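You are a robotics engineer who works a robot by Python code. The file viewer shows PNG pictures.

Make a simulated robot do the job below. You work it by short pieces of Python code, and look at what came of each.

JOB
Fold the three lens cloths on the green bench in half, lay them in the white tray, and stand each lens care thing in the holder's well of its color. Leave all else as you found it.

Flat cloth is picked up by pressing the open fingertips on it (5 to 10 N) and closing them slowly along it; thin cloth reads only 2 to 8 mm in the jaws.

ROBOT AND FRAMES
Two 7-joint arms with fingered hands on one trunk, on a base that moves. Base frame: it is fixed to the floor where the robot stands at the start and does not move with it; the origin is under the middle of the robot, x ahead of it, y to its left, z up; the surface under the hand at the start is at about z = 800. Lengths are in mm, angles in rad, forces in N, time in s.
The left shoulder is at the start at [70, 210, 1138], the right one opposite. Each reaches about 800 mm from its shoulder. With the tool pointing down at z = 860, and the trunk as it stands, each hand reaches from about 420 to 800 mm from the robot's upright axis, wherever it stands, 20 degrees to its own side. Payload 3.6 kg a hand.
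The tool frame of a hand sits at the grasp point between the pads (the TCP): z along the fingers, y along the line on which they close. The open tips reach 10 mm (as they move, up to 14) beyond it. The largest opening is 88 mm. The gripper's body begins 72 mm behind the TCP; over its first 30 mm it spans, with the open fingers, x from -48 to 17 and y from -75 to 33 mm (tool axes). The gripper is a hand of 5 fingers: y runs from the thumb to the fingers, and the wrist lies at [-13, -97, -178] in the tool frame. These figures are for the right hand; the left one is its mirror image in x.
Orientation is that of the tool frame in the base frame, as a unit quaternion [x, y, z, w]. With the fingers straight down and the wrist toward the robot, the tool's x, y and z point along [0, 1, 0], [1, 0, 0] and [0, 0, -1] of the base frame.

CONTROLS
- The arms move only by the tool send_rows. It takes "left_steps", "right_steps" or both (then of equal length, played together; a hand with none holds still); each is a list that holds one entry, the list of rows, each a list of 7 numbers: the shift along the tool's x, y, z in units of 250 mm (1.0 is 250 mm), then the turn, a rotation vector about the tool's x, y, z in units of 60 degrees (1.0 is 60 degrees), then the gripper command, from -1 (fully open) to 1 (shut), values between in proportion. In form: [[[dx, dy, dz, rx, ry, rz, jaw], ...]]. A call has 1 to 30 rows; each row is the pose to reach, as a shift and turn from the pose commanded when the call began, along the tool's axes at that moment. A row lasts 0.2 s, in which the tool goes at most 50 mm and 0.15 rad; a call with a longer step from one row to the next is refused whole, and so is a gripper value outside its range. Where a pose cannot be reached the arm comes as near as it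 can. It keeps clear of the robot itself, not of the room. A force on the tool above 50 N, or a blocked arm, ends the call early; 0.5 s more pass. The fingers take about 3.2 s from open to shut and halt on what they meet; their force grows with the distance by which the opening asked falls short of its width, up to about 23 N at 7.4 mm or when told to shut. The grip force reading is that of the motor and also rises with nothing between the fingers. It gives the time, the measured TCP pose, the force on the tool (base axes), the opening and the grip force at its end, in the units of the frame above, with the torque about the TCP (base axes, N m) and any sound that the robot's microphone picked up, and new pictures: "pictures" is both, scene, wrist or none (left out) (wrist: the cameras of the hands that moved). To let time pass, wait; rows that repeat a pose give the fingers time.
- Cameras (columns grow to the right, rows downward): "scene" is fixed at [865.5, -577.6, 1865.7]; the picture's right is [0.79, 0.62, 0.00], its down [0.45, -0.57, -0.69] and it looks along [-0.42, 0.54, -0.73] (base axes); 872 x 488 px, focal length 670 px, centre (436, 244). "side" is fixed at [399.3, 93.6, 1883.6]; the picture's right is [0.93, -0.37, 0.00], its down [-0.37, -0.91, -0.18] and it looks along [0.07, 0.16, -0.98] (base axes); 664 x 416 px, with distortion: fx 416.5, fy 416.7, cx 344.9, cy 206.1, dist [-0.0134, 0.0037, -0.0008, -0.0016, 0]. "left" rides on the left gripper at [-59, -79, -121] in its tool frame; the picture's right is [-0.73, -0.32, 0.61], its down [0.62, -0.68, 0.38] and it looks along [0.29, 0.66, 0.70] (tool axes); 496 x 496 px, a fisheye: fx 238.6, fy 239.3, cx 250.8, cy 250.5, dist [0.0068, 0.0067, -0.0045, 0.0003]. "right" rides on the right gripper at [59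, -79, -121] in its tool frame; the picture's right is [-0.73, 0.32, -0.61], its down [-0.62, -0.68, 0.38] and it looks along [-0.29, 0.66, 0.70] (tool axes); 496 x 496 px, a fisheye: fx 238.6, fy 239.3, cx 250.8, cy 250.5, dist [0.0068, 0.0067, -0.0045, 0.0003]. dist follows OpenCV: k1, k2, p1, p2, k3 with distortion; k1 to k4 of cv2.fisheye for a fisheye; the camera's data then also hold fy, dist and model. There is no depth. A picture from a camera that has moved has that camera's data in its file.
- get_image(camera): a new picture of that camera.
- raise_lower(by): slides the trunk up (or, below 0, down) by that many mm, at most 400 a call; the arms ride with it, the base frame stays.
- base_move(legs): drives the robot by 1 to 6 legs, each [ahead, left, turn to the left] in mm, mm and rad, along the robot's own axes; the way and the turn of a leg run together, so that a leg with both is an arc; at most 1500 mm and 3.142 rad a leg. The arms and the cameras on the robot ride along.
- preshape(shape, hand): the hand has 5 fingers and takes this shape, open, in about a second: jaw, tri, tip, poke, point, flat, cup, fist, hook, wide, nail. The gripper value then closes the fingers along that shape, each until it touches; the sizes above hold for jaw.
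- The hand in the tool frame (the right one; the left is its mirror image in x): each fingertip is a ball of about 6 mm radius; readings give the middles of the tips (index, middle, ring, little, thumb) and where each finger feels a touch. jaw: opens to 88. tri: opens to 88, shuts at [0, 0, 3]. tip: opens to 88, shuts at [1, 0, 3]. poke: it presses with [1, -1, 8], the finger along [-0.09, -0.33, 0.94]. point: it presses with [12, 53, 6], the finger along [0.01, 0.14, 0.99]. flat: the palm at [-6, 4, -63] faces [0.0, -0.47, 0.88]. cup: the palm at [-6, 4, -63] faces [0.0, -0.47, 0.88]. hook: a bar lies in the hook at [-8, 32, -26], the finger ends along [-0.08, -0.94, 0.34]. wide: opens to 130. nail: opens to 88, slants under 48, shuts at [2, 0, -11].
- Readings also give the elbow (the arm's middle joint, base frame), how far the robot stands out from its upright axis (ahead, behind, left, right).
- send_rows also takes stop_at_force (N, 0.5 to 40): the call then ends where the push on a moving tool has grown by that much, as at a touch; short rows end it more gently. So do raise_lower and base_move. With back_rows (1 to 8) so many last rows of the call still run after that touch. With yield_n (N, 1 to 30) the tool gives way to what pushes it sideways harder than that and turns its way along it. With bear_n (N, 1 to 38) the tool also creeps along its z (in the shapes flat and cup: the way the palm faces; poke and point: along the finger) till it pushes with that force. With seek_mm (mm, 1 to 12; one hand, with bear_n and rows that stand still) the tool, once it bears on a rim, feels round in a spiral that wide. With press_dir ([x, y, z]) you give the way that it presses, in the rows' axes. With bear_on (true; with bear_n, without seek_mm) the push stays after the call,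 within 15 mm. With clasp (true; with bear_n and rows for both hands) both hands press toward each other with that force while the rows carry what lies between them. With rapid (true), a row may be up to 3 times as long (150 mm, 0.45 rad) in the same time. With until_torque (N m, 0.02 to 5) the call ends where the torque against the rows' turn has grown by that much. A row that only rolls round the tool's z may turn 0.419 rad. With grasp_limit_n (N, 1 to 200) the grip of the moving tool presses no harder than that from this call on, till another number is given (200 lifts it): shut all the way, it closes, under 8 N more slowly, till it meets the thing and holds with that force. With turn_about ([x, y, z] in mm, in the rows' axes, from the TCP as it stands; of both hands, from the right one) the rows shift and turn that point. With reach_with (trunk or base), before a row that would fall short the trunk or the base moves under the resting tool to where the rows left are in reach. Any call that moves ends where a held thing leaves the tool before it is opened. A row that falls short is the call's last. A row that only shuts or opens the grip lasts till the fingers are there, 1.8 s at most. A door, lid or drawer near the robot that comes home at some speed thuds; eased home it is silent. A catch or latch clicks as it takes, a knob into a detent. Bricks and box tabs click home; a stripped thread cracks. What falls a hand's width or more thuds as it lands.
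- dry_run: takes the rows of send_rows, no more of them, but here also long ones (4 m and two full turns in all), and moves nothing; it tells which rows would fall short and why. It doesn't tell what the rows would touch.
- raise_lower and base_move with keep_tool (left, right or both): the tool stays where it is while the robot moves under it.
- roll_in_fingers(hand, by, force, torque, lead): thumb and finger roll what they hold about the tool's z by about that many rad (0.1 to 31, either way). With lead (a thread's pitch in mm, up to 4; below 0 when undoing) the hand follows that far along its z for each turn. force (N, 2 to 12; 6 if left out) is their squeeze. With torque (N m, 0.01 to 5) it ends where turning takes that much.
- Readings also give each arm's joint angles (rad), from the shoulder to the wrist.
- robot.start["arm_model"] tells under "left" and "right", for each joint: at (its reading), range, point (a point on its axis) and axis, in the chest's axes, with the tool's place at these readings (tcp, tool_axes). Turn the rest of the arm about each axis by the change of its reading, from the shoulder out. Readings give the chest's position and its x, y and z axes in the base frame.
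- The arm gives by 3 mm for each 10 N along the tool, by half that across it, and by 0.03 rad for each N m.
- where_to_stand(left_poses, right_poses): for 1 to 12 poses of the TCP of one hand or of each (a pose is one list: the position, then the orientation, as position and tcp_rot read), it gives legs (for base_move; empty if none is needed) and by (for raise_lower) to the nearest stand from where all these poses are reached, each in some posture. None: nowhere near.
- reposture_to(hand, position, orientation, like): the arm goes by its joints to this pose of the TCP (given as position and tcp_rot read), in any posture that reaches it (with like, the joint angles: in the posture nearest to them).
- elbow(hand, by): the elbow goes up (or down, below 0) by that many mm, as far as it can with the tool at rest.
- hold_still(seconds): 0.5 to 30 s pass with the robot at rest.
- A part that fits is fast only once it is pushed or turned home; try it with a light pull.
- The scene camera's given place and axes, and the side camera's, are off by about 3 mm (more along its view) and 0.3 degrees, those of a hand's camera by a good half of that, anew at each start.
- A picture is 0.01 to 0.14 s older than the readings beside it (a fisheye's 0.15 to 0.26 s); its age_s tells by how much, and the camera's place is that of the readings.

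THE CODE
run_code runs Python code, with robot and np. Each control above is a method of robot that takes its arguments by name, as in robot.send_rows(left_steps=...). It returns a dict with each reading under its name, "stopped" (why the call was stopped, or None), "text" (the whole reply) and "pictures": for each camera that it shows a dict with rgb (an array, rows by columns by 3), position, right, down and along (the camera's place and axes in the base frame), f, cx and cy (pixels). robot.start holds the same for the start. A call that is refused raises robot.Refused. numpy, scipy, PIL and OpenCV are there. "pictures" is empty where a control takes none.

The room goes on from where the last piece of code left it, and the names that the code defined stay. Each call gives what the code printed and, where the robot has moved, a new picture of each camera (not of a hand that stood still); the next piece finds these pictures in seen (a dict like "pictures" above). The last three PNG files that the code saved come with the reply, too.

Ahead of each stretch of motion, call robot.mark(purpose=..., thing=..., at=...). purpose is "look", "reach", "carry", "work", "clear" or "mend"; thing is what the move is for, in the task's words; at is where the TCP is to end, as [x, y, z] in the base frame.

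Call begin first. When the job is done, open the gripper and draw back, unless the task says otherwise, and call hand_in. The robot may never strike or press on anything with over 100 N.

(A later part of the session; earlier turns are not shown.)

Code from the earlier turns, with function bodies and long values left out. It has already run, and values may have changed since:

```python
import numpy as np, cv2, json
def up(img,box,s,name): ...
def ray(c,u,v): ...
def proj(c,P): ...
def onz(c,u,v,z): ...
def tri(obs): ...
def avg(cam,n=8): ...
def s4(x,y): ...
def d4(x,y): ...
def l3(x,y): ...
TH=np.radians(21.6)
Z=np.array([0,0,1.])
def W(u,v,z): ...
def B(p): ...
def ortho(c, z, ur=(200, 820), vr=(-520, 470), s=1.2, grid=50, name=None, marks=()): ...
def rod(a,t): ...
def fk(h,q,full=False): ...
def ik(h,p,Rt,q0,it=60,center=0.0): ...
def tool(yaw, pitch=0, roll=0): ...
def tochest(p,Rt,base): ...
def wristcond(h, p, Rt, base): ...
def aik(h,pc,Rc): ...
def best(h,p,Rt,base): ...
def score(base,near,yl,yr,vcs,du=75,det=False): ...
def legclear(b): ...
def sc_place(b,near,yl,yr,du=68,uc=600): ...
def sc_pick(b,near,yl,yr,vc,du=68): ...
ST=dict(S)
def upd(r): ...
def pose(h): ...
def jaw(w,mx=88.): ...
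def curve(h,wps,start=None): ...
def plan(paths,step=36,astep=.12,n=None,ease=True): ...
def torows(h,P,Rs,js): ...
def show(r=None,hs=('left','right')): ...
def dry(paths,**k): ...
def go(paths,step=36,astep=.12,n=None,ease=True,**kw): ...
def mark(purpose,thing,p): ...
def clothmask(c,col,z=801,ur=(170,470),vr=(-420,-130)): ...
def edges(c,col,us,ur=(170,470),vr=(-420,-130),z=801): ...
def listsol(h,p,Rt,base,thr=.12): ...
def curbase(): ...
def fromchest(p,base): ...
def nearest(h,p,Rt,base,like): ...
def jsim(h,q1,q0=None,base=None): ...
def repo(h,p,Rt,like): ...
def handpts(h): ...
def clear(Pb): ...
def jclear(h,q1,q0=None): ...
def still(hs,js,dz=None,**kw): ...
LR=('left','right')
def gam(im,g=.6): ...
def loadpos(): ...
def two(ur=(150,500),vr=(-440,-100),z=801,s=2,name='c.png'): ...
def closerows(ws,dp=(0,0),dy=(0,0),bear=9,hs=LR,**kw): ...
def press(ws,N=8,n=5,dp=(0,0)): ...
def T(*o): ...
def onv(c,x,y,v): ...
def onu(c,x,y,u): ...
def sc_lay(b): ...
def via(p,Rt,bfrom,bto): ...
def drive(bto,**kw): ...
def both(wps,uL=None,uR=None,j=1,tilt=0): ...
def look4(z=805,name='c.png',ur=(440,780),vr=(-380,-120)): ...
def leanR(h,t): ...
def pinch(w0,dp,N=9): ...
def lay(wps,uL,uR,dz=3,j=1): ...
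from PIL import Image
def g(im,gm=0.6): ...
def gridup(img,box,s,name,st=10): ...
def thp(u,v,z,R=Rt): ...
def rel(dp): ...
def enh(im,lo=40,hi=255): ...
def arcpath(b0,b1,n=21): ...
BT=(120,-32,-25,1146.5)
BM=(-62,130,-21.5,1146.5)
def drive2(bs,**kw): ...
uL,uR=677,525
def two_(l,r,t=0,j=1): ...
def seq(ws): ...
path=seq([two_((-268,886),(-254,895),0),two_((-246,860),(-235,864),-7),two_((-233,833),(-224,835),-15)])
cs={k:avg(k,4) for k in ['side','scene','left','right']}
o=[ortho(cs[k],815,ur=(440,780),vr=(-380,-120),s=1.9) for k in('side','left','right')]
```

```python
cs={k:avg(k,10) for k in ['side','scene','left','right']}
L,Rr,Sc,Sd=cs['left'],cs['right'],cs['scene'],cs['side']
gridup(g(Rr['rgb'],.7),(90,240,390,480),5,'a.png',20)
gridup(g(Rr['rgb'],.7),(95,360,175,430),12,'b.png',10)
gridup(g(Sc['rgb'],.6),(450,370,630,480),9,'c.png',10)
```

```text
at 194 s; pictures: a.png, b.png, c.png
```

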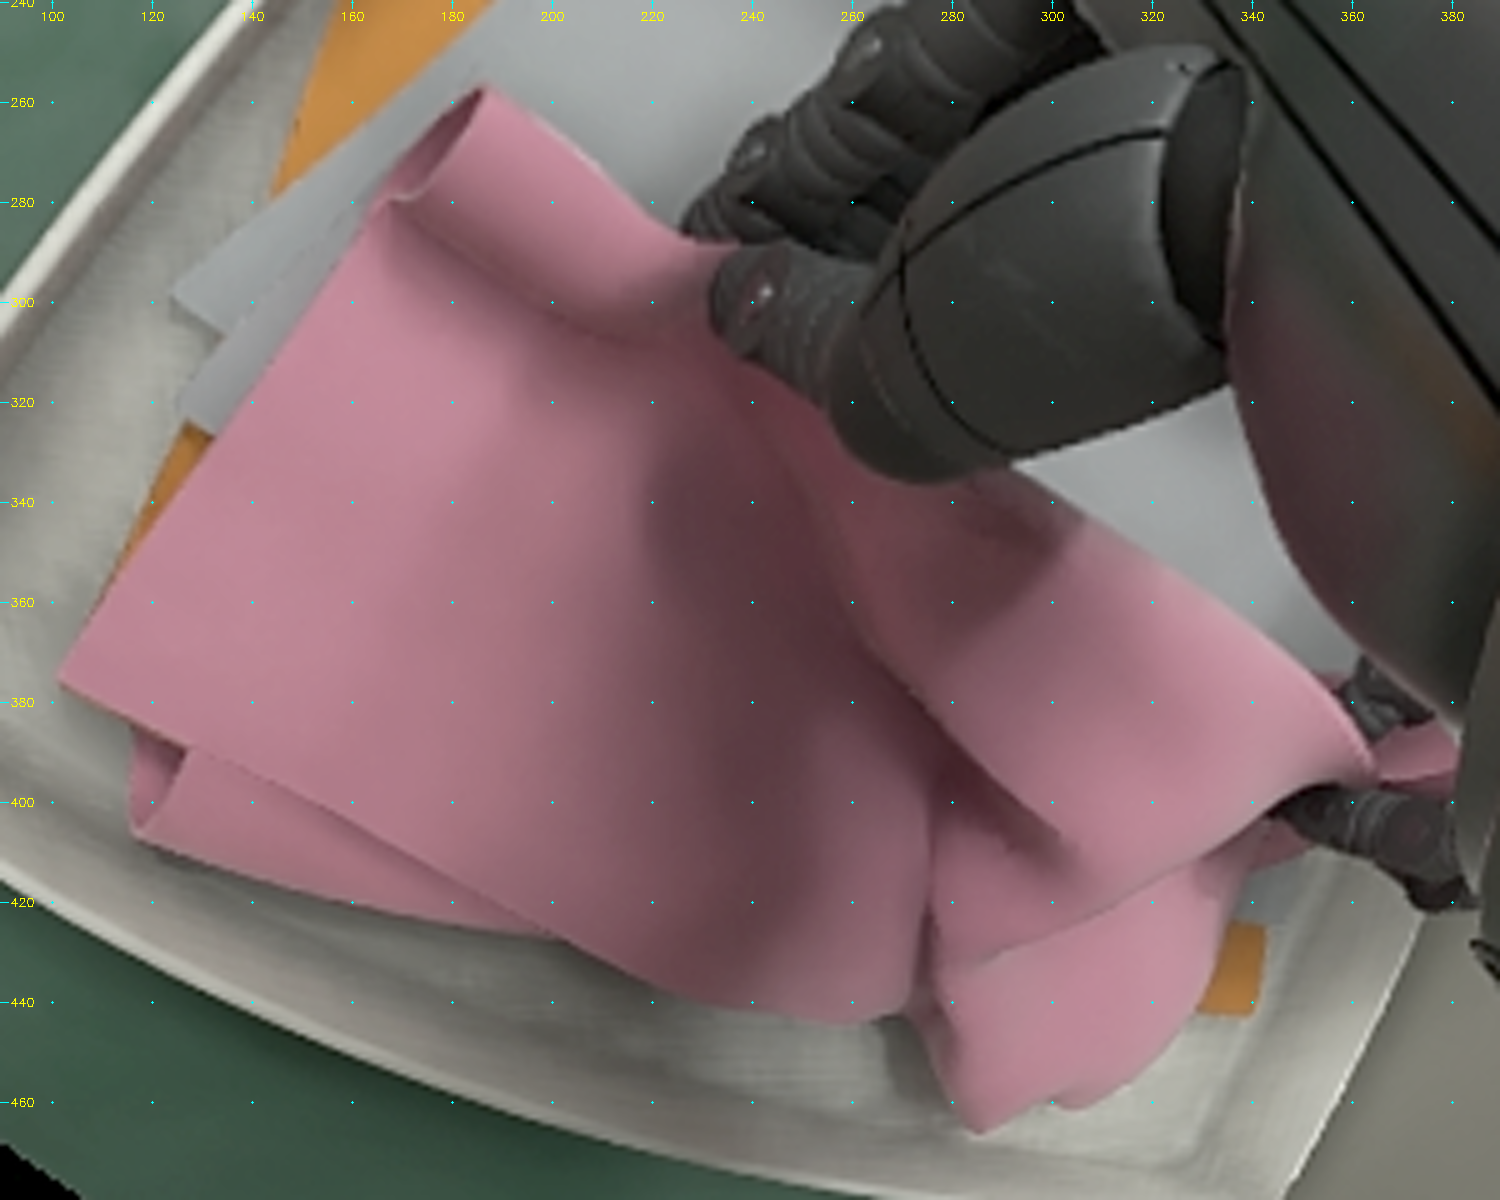

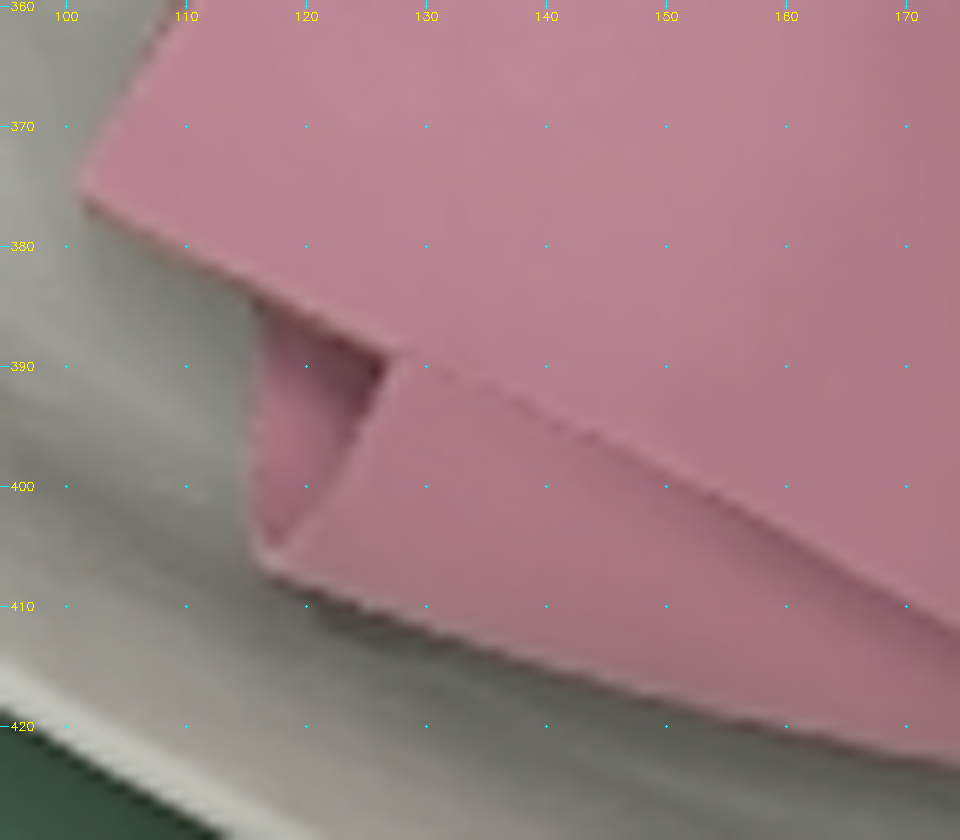

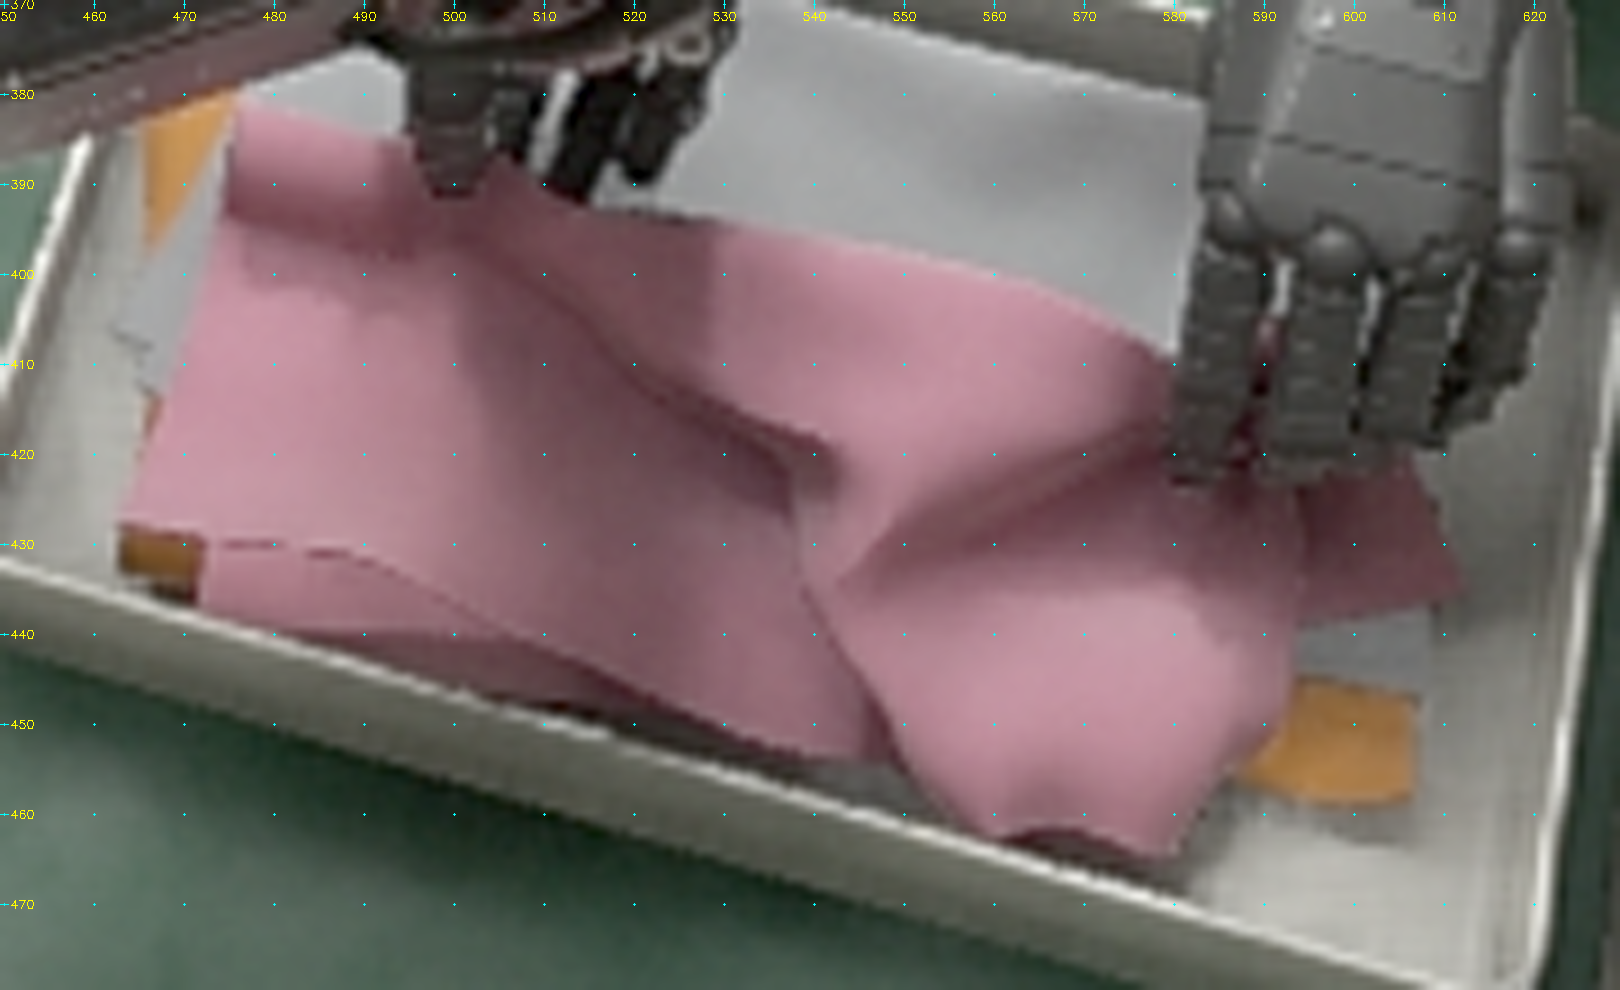

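```python
mark('clear','pink lens cloth',W(uL,-216,846))
path={'left':[(W(uL,-230,835),leanR('left',-15),jaw(8)),(W(uL,-224,839),leanR('left',-15),jaw(22)),(W(uL,-216,846),leanR('left',-15),jaw(40))]}
r=go(path,n=9,ease=False)
show();print(r['left_fingertips'])
def looktray(n=6):
    global cs,L,Rr,Sc,Sd
    cs={k:avg(k,n) for k in ['side','scene','left','right']}
    L,Rr,Sc,Sd=cs['left'],cs['right'],cs['scene'],cs['side']
    a=cv2.resize(g(L['rgb'],.7)[100:480,130:496],None,fx=2.7,fy=2.7,interpolation=cv2.INTER_CUBIC);b=cv2.resize(g(Rr['rgb'],.7)[116:496,40:406],None,fx=2.7,fy=2.7,interpolation=cv2.INTER_CUBIC)
    Image.fromarray(np.hstack([a,b])).save('a.png')
    gridup(g(Sc['rgb'],.65),(440,345,640,488),7,'b.png',10)
    o=[ortho(cs[k],815,ur=(440,780),vr=(-380,-120),s=1.9) for k in('side','left','right')]
    Image.fromarray(np.hstack(o)).save('c.png')
looktray()
```

```text
t 196.1 stopped None base [126.26 -31.81] -24.7 chest z 1146.2
left [ 677.09 -216.67  846.5 ] yaw -89.8 z [-0.001, -0.262, -0.965] F [ 0.62 -0.89 -0.2 ] w 38.9 g 0.1 q [ 1.07  0.64 -1.29  1.44  1.68 -0.68 -0.64] el [ 552.  183. 1028.]
right [ 525.34 -224.24  834.5 ] yaw 89.9 z [0.003, -0.259, -0.966] F [ 2.19  0.1  -0.5 ] w 1.3 g 22.8 q [ 1.54  0.39 -1.89  1.64  1.82 -0.97 -0.87] el [ 327. -455. 1128.]
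[[-5.5, 25.5, 2.4], [9.0, 26.0, 2.8], [23.2, 26.6, 0.0], [35.9, 28.4, -10.1], [0.8, -26.1, 2.2]]
at 196 s; pictures: scene, left, side, a.png, b.png, c.png
```

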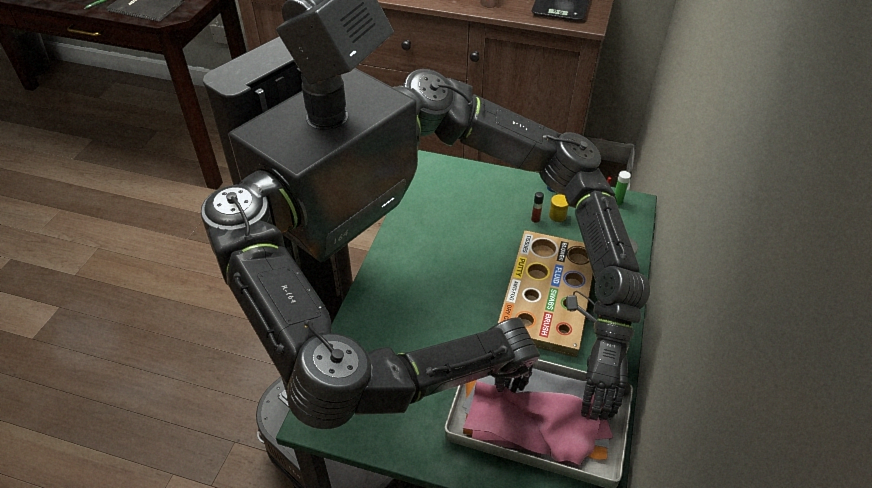

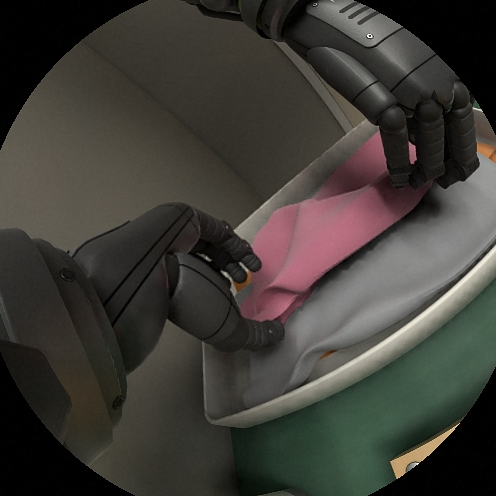

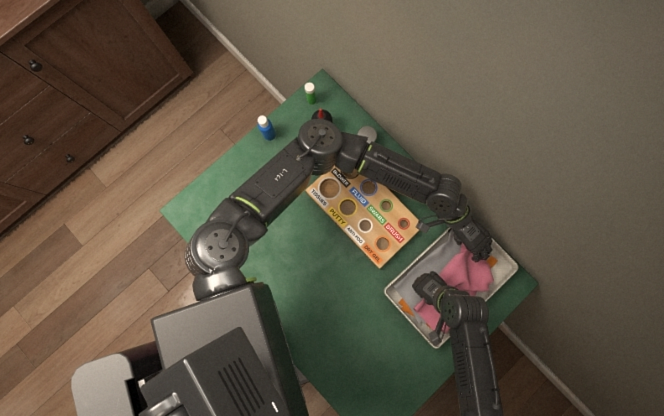

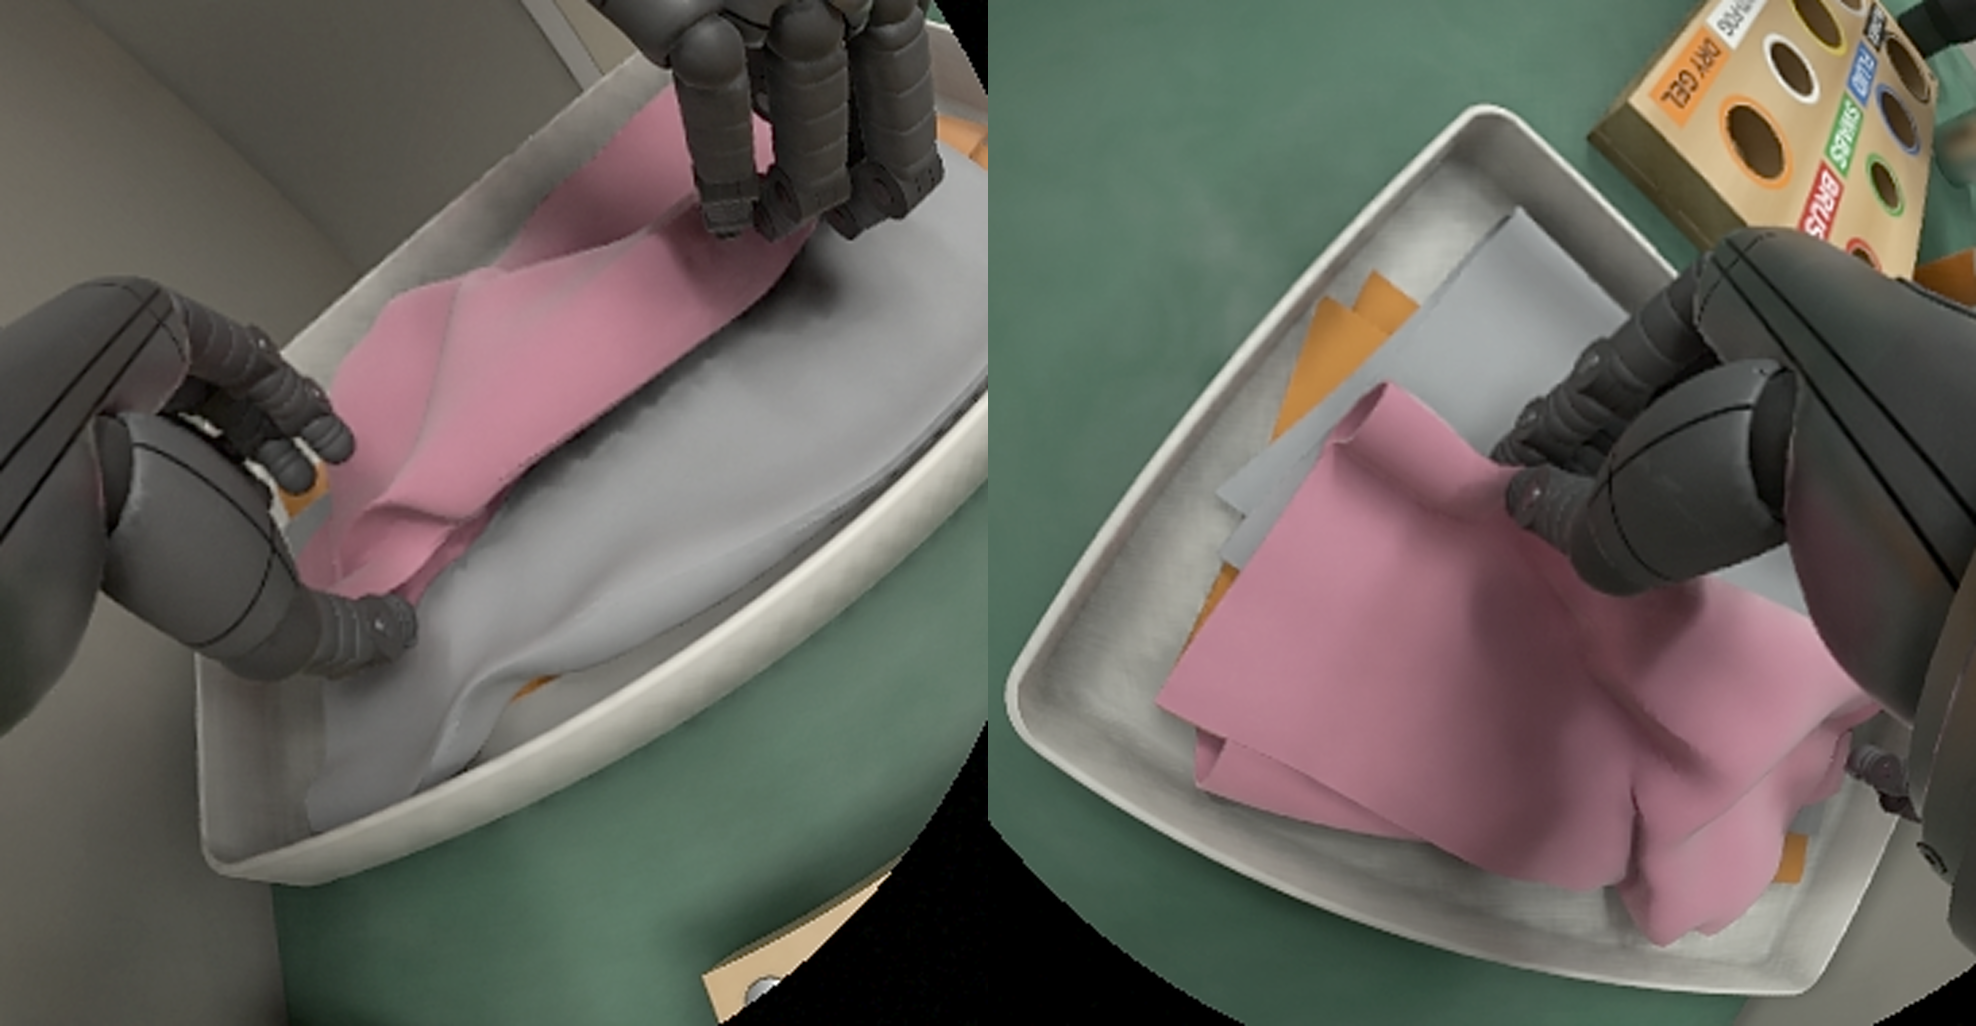

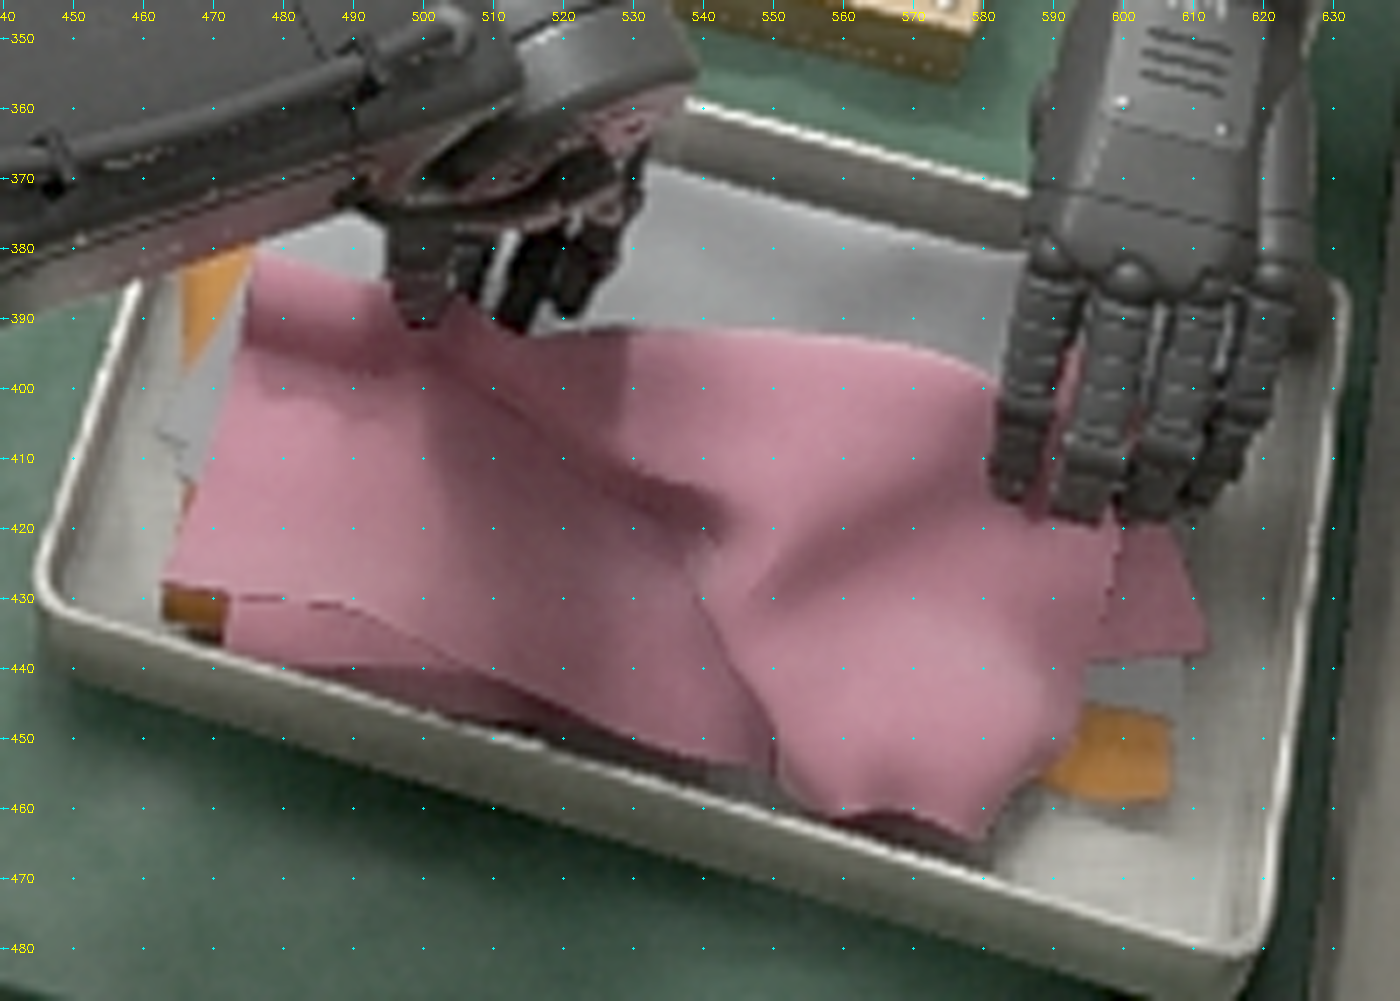

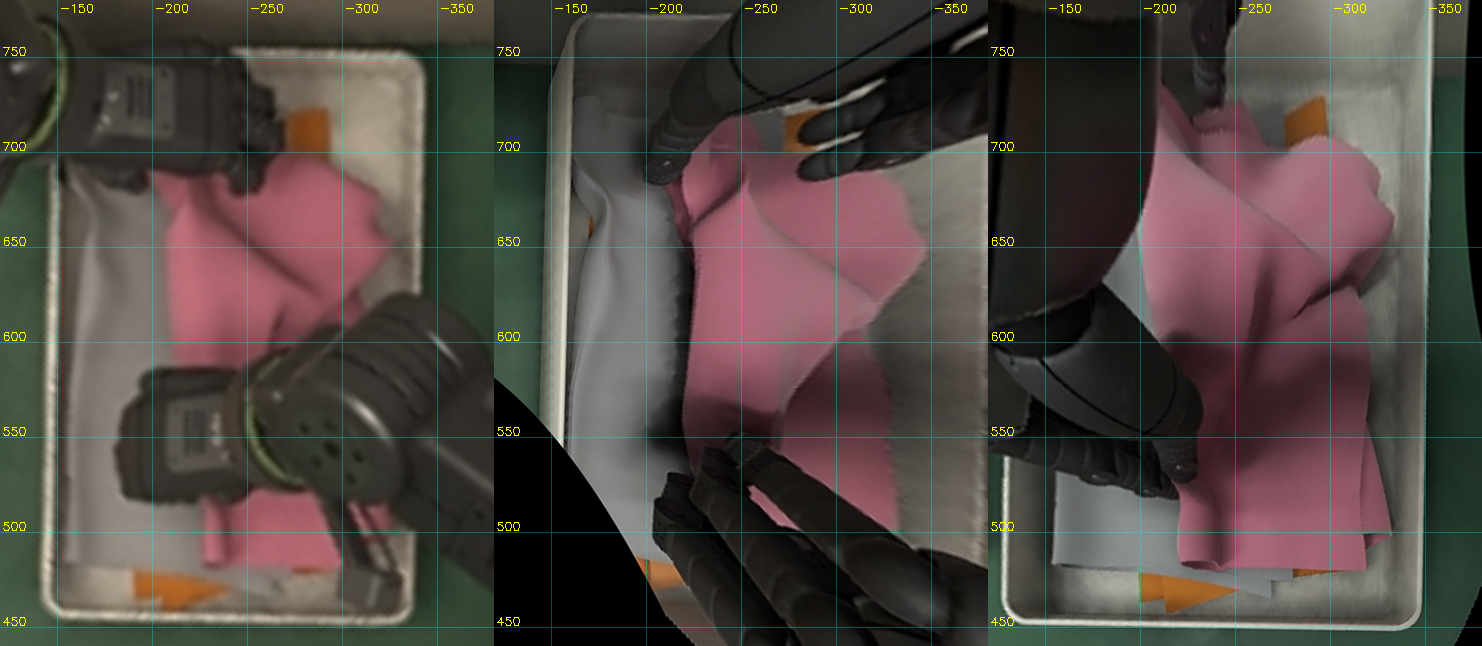

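```python
cs={k:avg(k,12) for k in ['side','scene','left','right']}
L,Rr,Sc,Sd=cs['left'],cs['right'],cs['scene'],cs['side']
gridup(enh(g(L['rgb'],.7),50,230),(222,185,342,350),8,'a.png',10)
gridup(enh(g(Rr['rgb'],.7),50,230),(255,330,385,475),8,'b.png',10)
gridup(enh(g(Sd['rgb'],.7),80,240),(432,238,505,305),15,'c.png',5)
print('FL',T((Sc,612,437.5),(Rr,353,411)), 'FR',T((Sc,578.5,464),(Rr,305,461)),'pl',T((Sc,560,461),(Rr,289,466)))
```

```text
FL (array([ 724.4, -255.5,  816.7]), np.float64(0.8)) FR (array([ 675.9, -321.6,  822.2]), np.float64(1.4)) pl (array([ 646.5, -327.4,  829.7]), np.float64(0.0))
at 196 s; pictures: a.png, b.png, c.png
```

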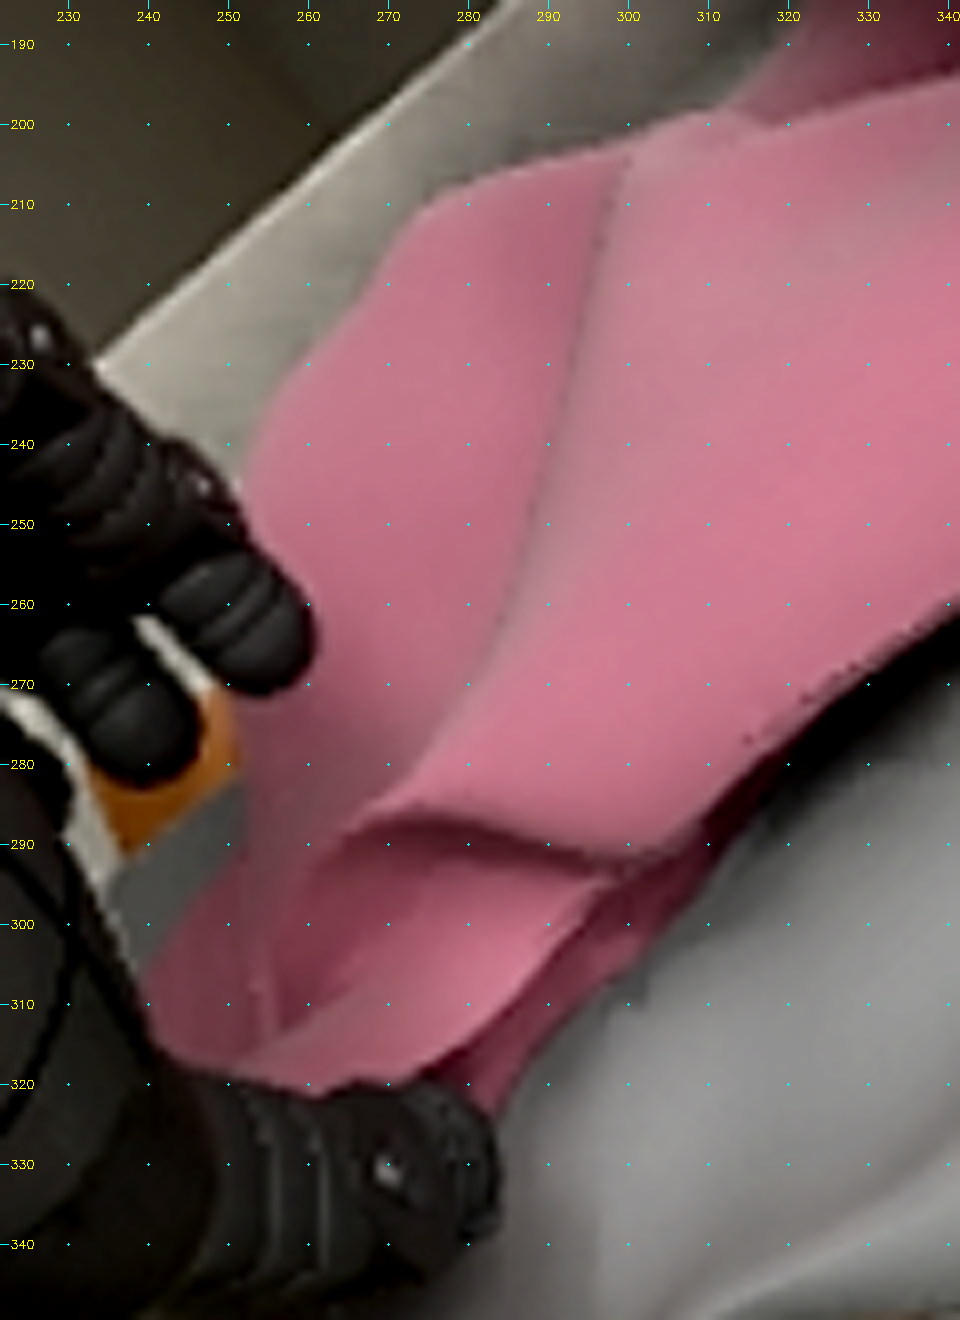

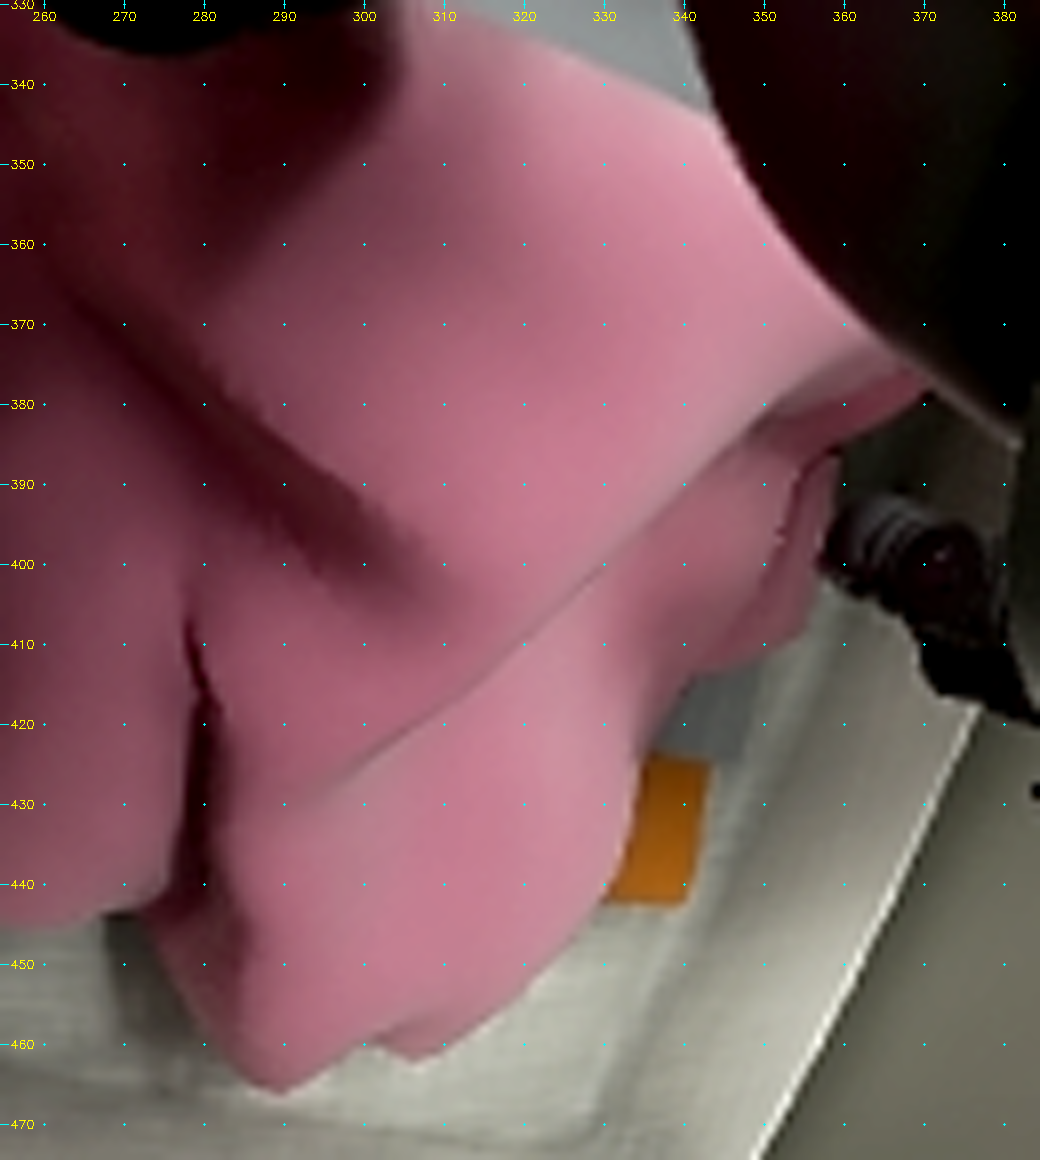

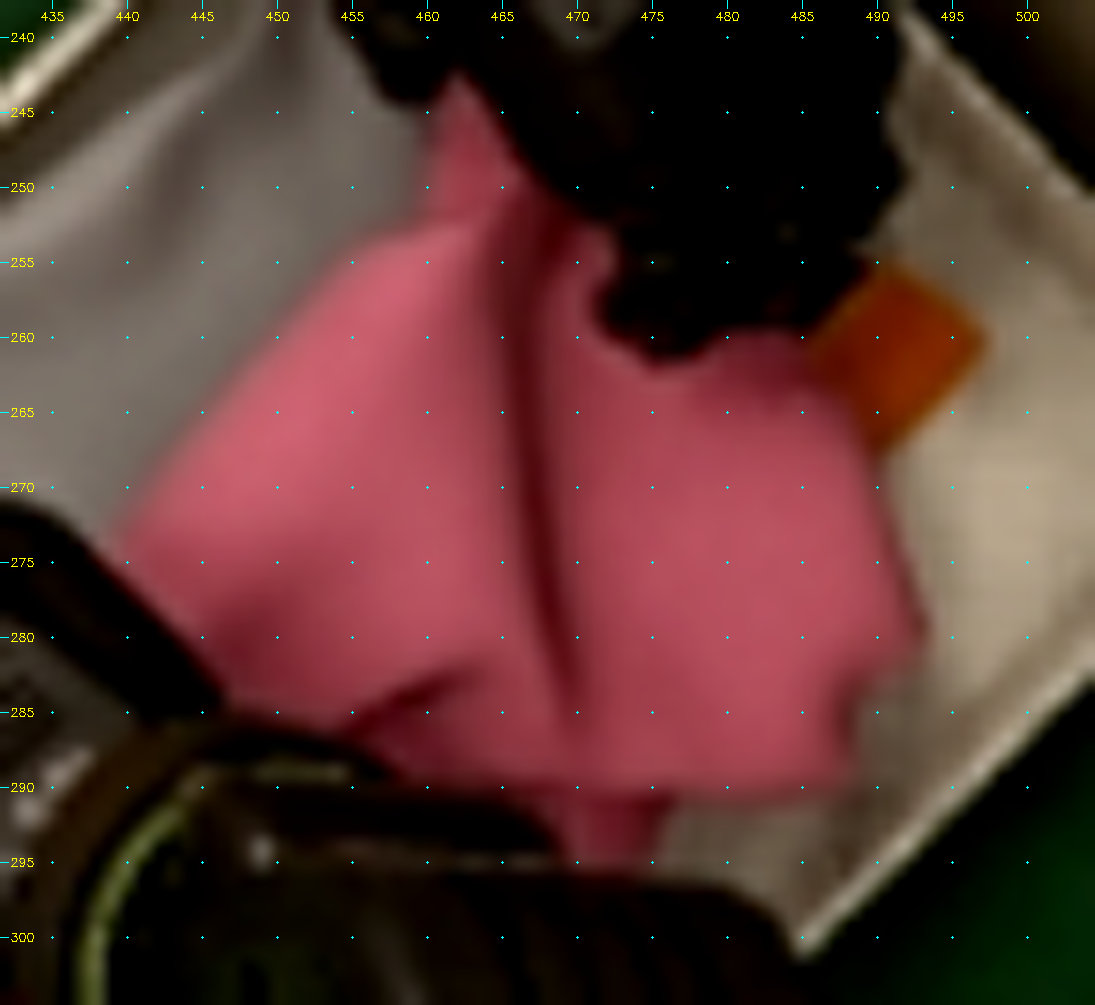

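```python
print('crest',T((L,273,286),(Rr,364,373),(Sd,464,253)))
print('apex',T((L,298,293),(Sd,459,252)))
print('tip2',T((L,251,318),(Sd,462,243)),T((L,251,318),(Rr,372,377)))
print('ridge low',T((L,300,204),(Rr,290,430),(Sd,469,285)))
print('sil',T((L,315,279),(Sd,449,261),(Sc,570,394)))
for q in [(449,261),(454,255),(440,272)]: print(q,[B(onz(Sd,*q,z)).round() for z in (825,840)])
for q in [(340,261),(320,274),(305,289),(300,305),(285,322)]: print(q,[B(onz(L,*q,z)).round() for z in (815,825,835)])
for q in [(560,393),(570,394),(578,397)]: print(q,[B(onz(Sc,*q,z)).round() for z in (830,840,850)])
for q in [(320,334),(344,345),(360,368)]: print(q,[B(onz(Rr,*q,z)).round() for z in (830,840,850)])
p,Rm=pose('left');print([B(p+Rm@np.array(t)).round() for t in ST['left_fingertips']])
```

```text
crest (array([ 668. , -218.7,  843.2]), np.float64(3.6))
apex (array([ 658.8, -207. ,  835.3]), np.float64(4.1))
tip2 (array([ 679. , -193.2,  855.8]), np.float64(1.1)) (array([ 697.4, -216.5,  835.6]), np.float64(4.1))
ridge low (array([ 620.9, -287.8,  833.2]), np.float64(5.9))
sil (array([ 637.3, -204.8,  836.5]), np.float64(6.6))
(449, 261) [array([ 630., -206.,  825.]), array([ 626., -204.,  840.])]
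(454, 255) [array([ 650., -205.,  825.]), array([ 646., -203.,  840.])]
(440, 272) [array([ 593., -210.,  825.]), array([ 591., -208.,  840.])]
(340, 261) [array([ 624., -225.,  815.]), array([ 623., -216.,  825.]), array([ 623., -207.,  835.])]
(320, 274) [array([ 641., -228.,  815.]), array([ 639., -218.,  825.]), array([ 638., -209.,  835.])]
(305, 289) [array([ 656., -225.,  815.]), array([ 653., -215.,  825.]), array([ 650., -206.,  835.])]
(300, 305) [array([ 665., -215.,  815.]), array([ 661., -207.,  825.]), array([ 658., -198.,  835.])]
(285, 322) [array([ 680., -210.,  815.]), array([ 675., -202.,  825.]), array([ 671., -194.,  835.])]
(560, 393) [array([ 626., -203.,  830.]), array([ 626., -209.,  840.]), array([ 626., -215.,  850.])]
(570, 394) [array([ 643., -200.,  830.]), array([ 643., -206.,  840.]), array([ 642., -212.,  850.])]
(578, 397) [array([ 658., -202.,  830.]), array([ 657., -208.,  840.]), array([ 656., -214.,  850.])]
(320, 334) [array([ 606., -211.,  830.]), array([ 596., -215.,  840.]), array([ 586., -219.,  850.])]
(344, 345) [array([ 642., -205.,  830.]), array([ 629., -210.,  840.]), array([ 617., -214.,  850.])]
(360, 368) [array([ 682., -214.,  830.]), array([ 667., -218.,  840.]), array([ 651., -222.,  850.])]
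[array([ 672., -242.,  851.]), array([ 686., -242.,  851.]), array([ 700., -242.,  853.]), array([ 713., -241.,  864.]), array([ 678., -192.,  838.])]
at 196 s; pictures: none, as the robot has not moved
```

```python
pt=W(660,-222,834)
mark('mend','pink lens cloth',pt)
r=go({'left':[(W(664,-224,847),leanR('left',-7),jaw(47)),(pt,leanR('left',-4),jaw(46))]},step=9)
r=still(['left'],[1,1])
show(hs=['left']);print(r['left_fingertips'])
looktray()
```

```text
t 200.3 stopped None base [126.26 -31.81] -24.7 chest z 1146.2
left [ 660.3  -221.31  833.8 ] yaw -90.2 z [0.001, -0.071, -0.997] F [ 0.93 -0.37  0.5 ] w 0.0 g 22.9 q [ 1.16  0.58 -1.4   1.45  1.5  -0.8  -0.41] el [ 561.  159. 1043.]
[[-5.3, 1.5, 3.6], [9.2, 1.9, 4.8], [22.9, -0.8, 0.9], [34.9, 0.4, -11.1], [0.3, -9.3, 3.0]]
at 200 s; pictures: scene, left, side, a.png, b.png, c.png
```

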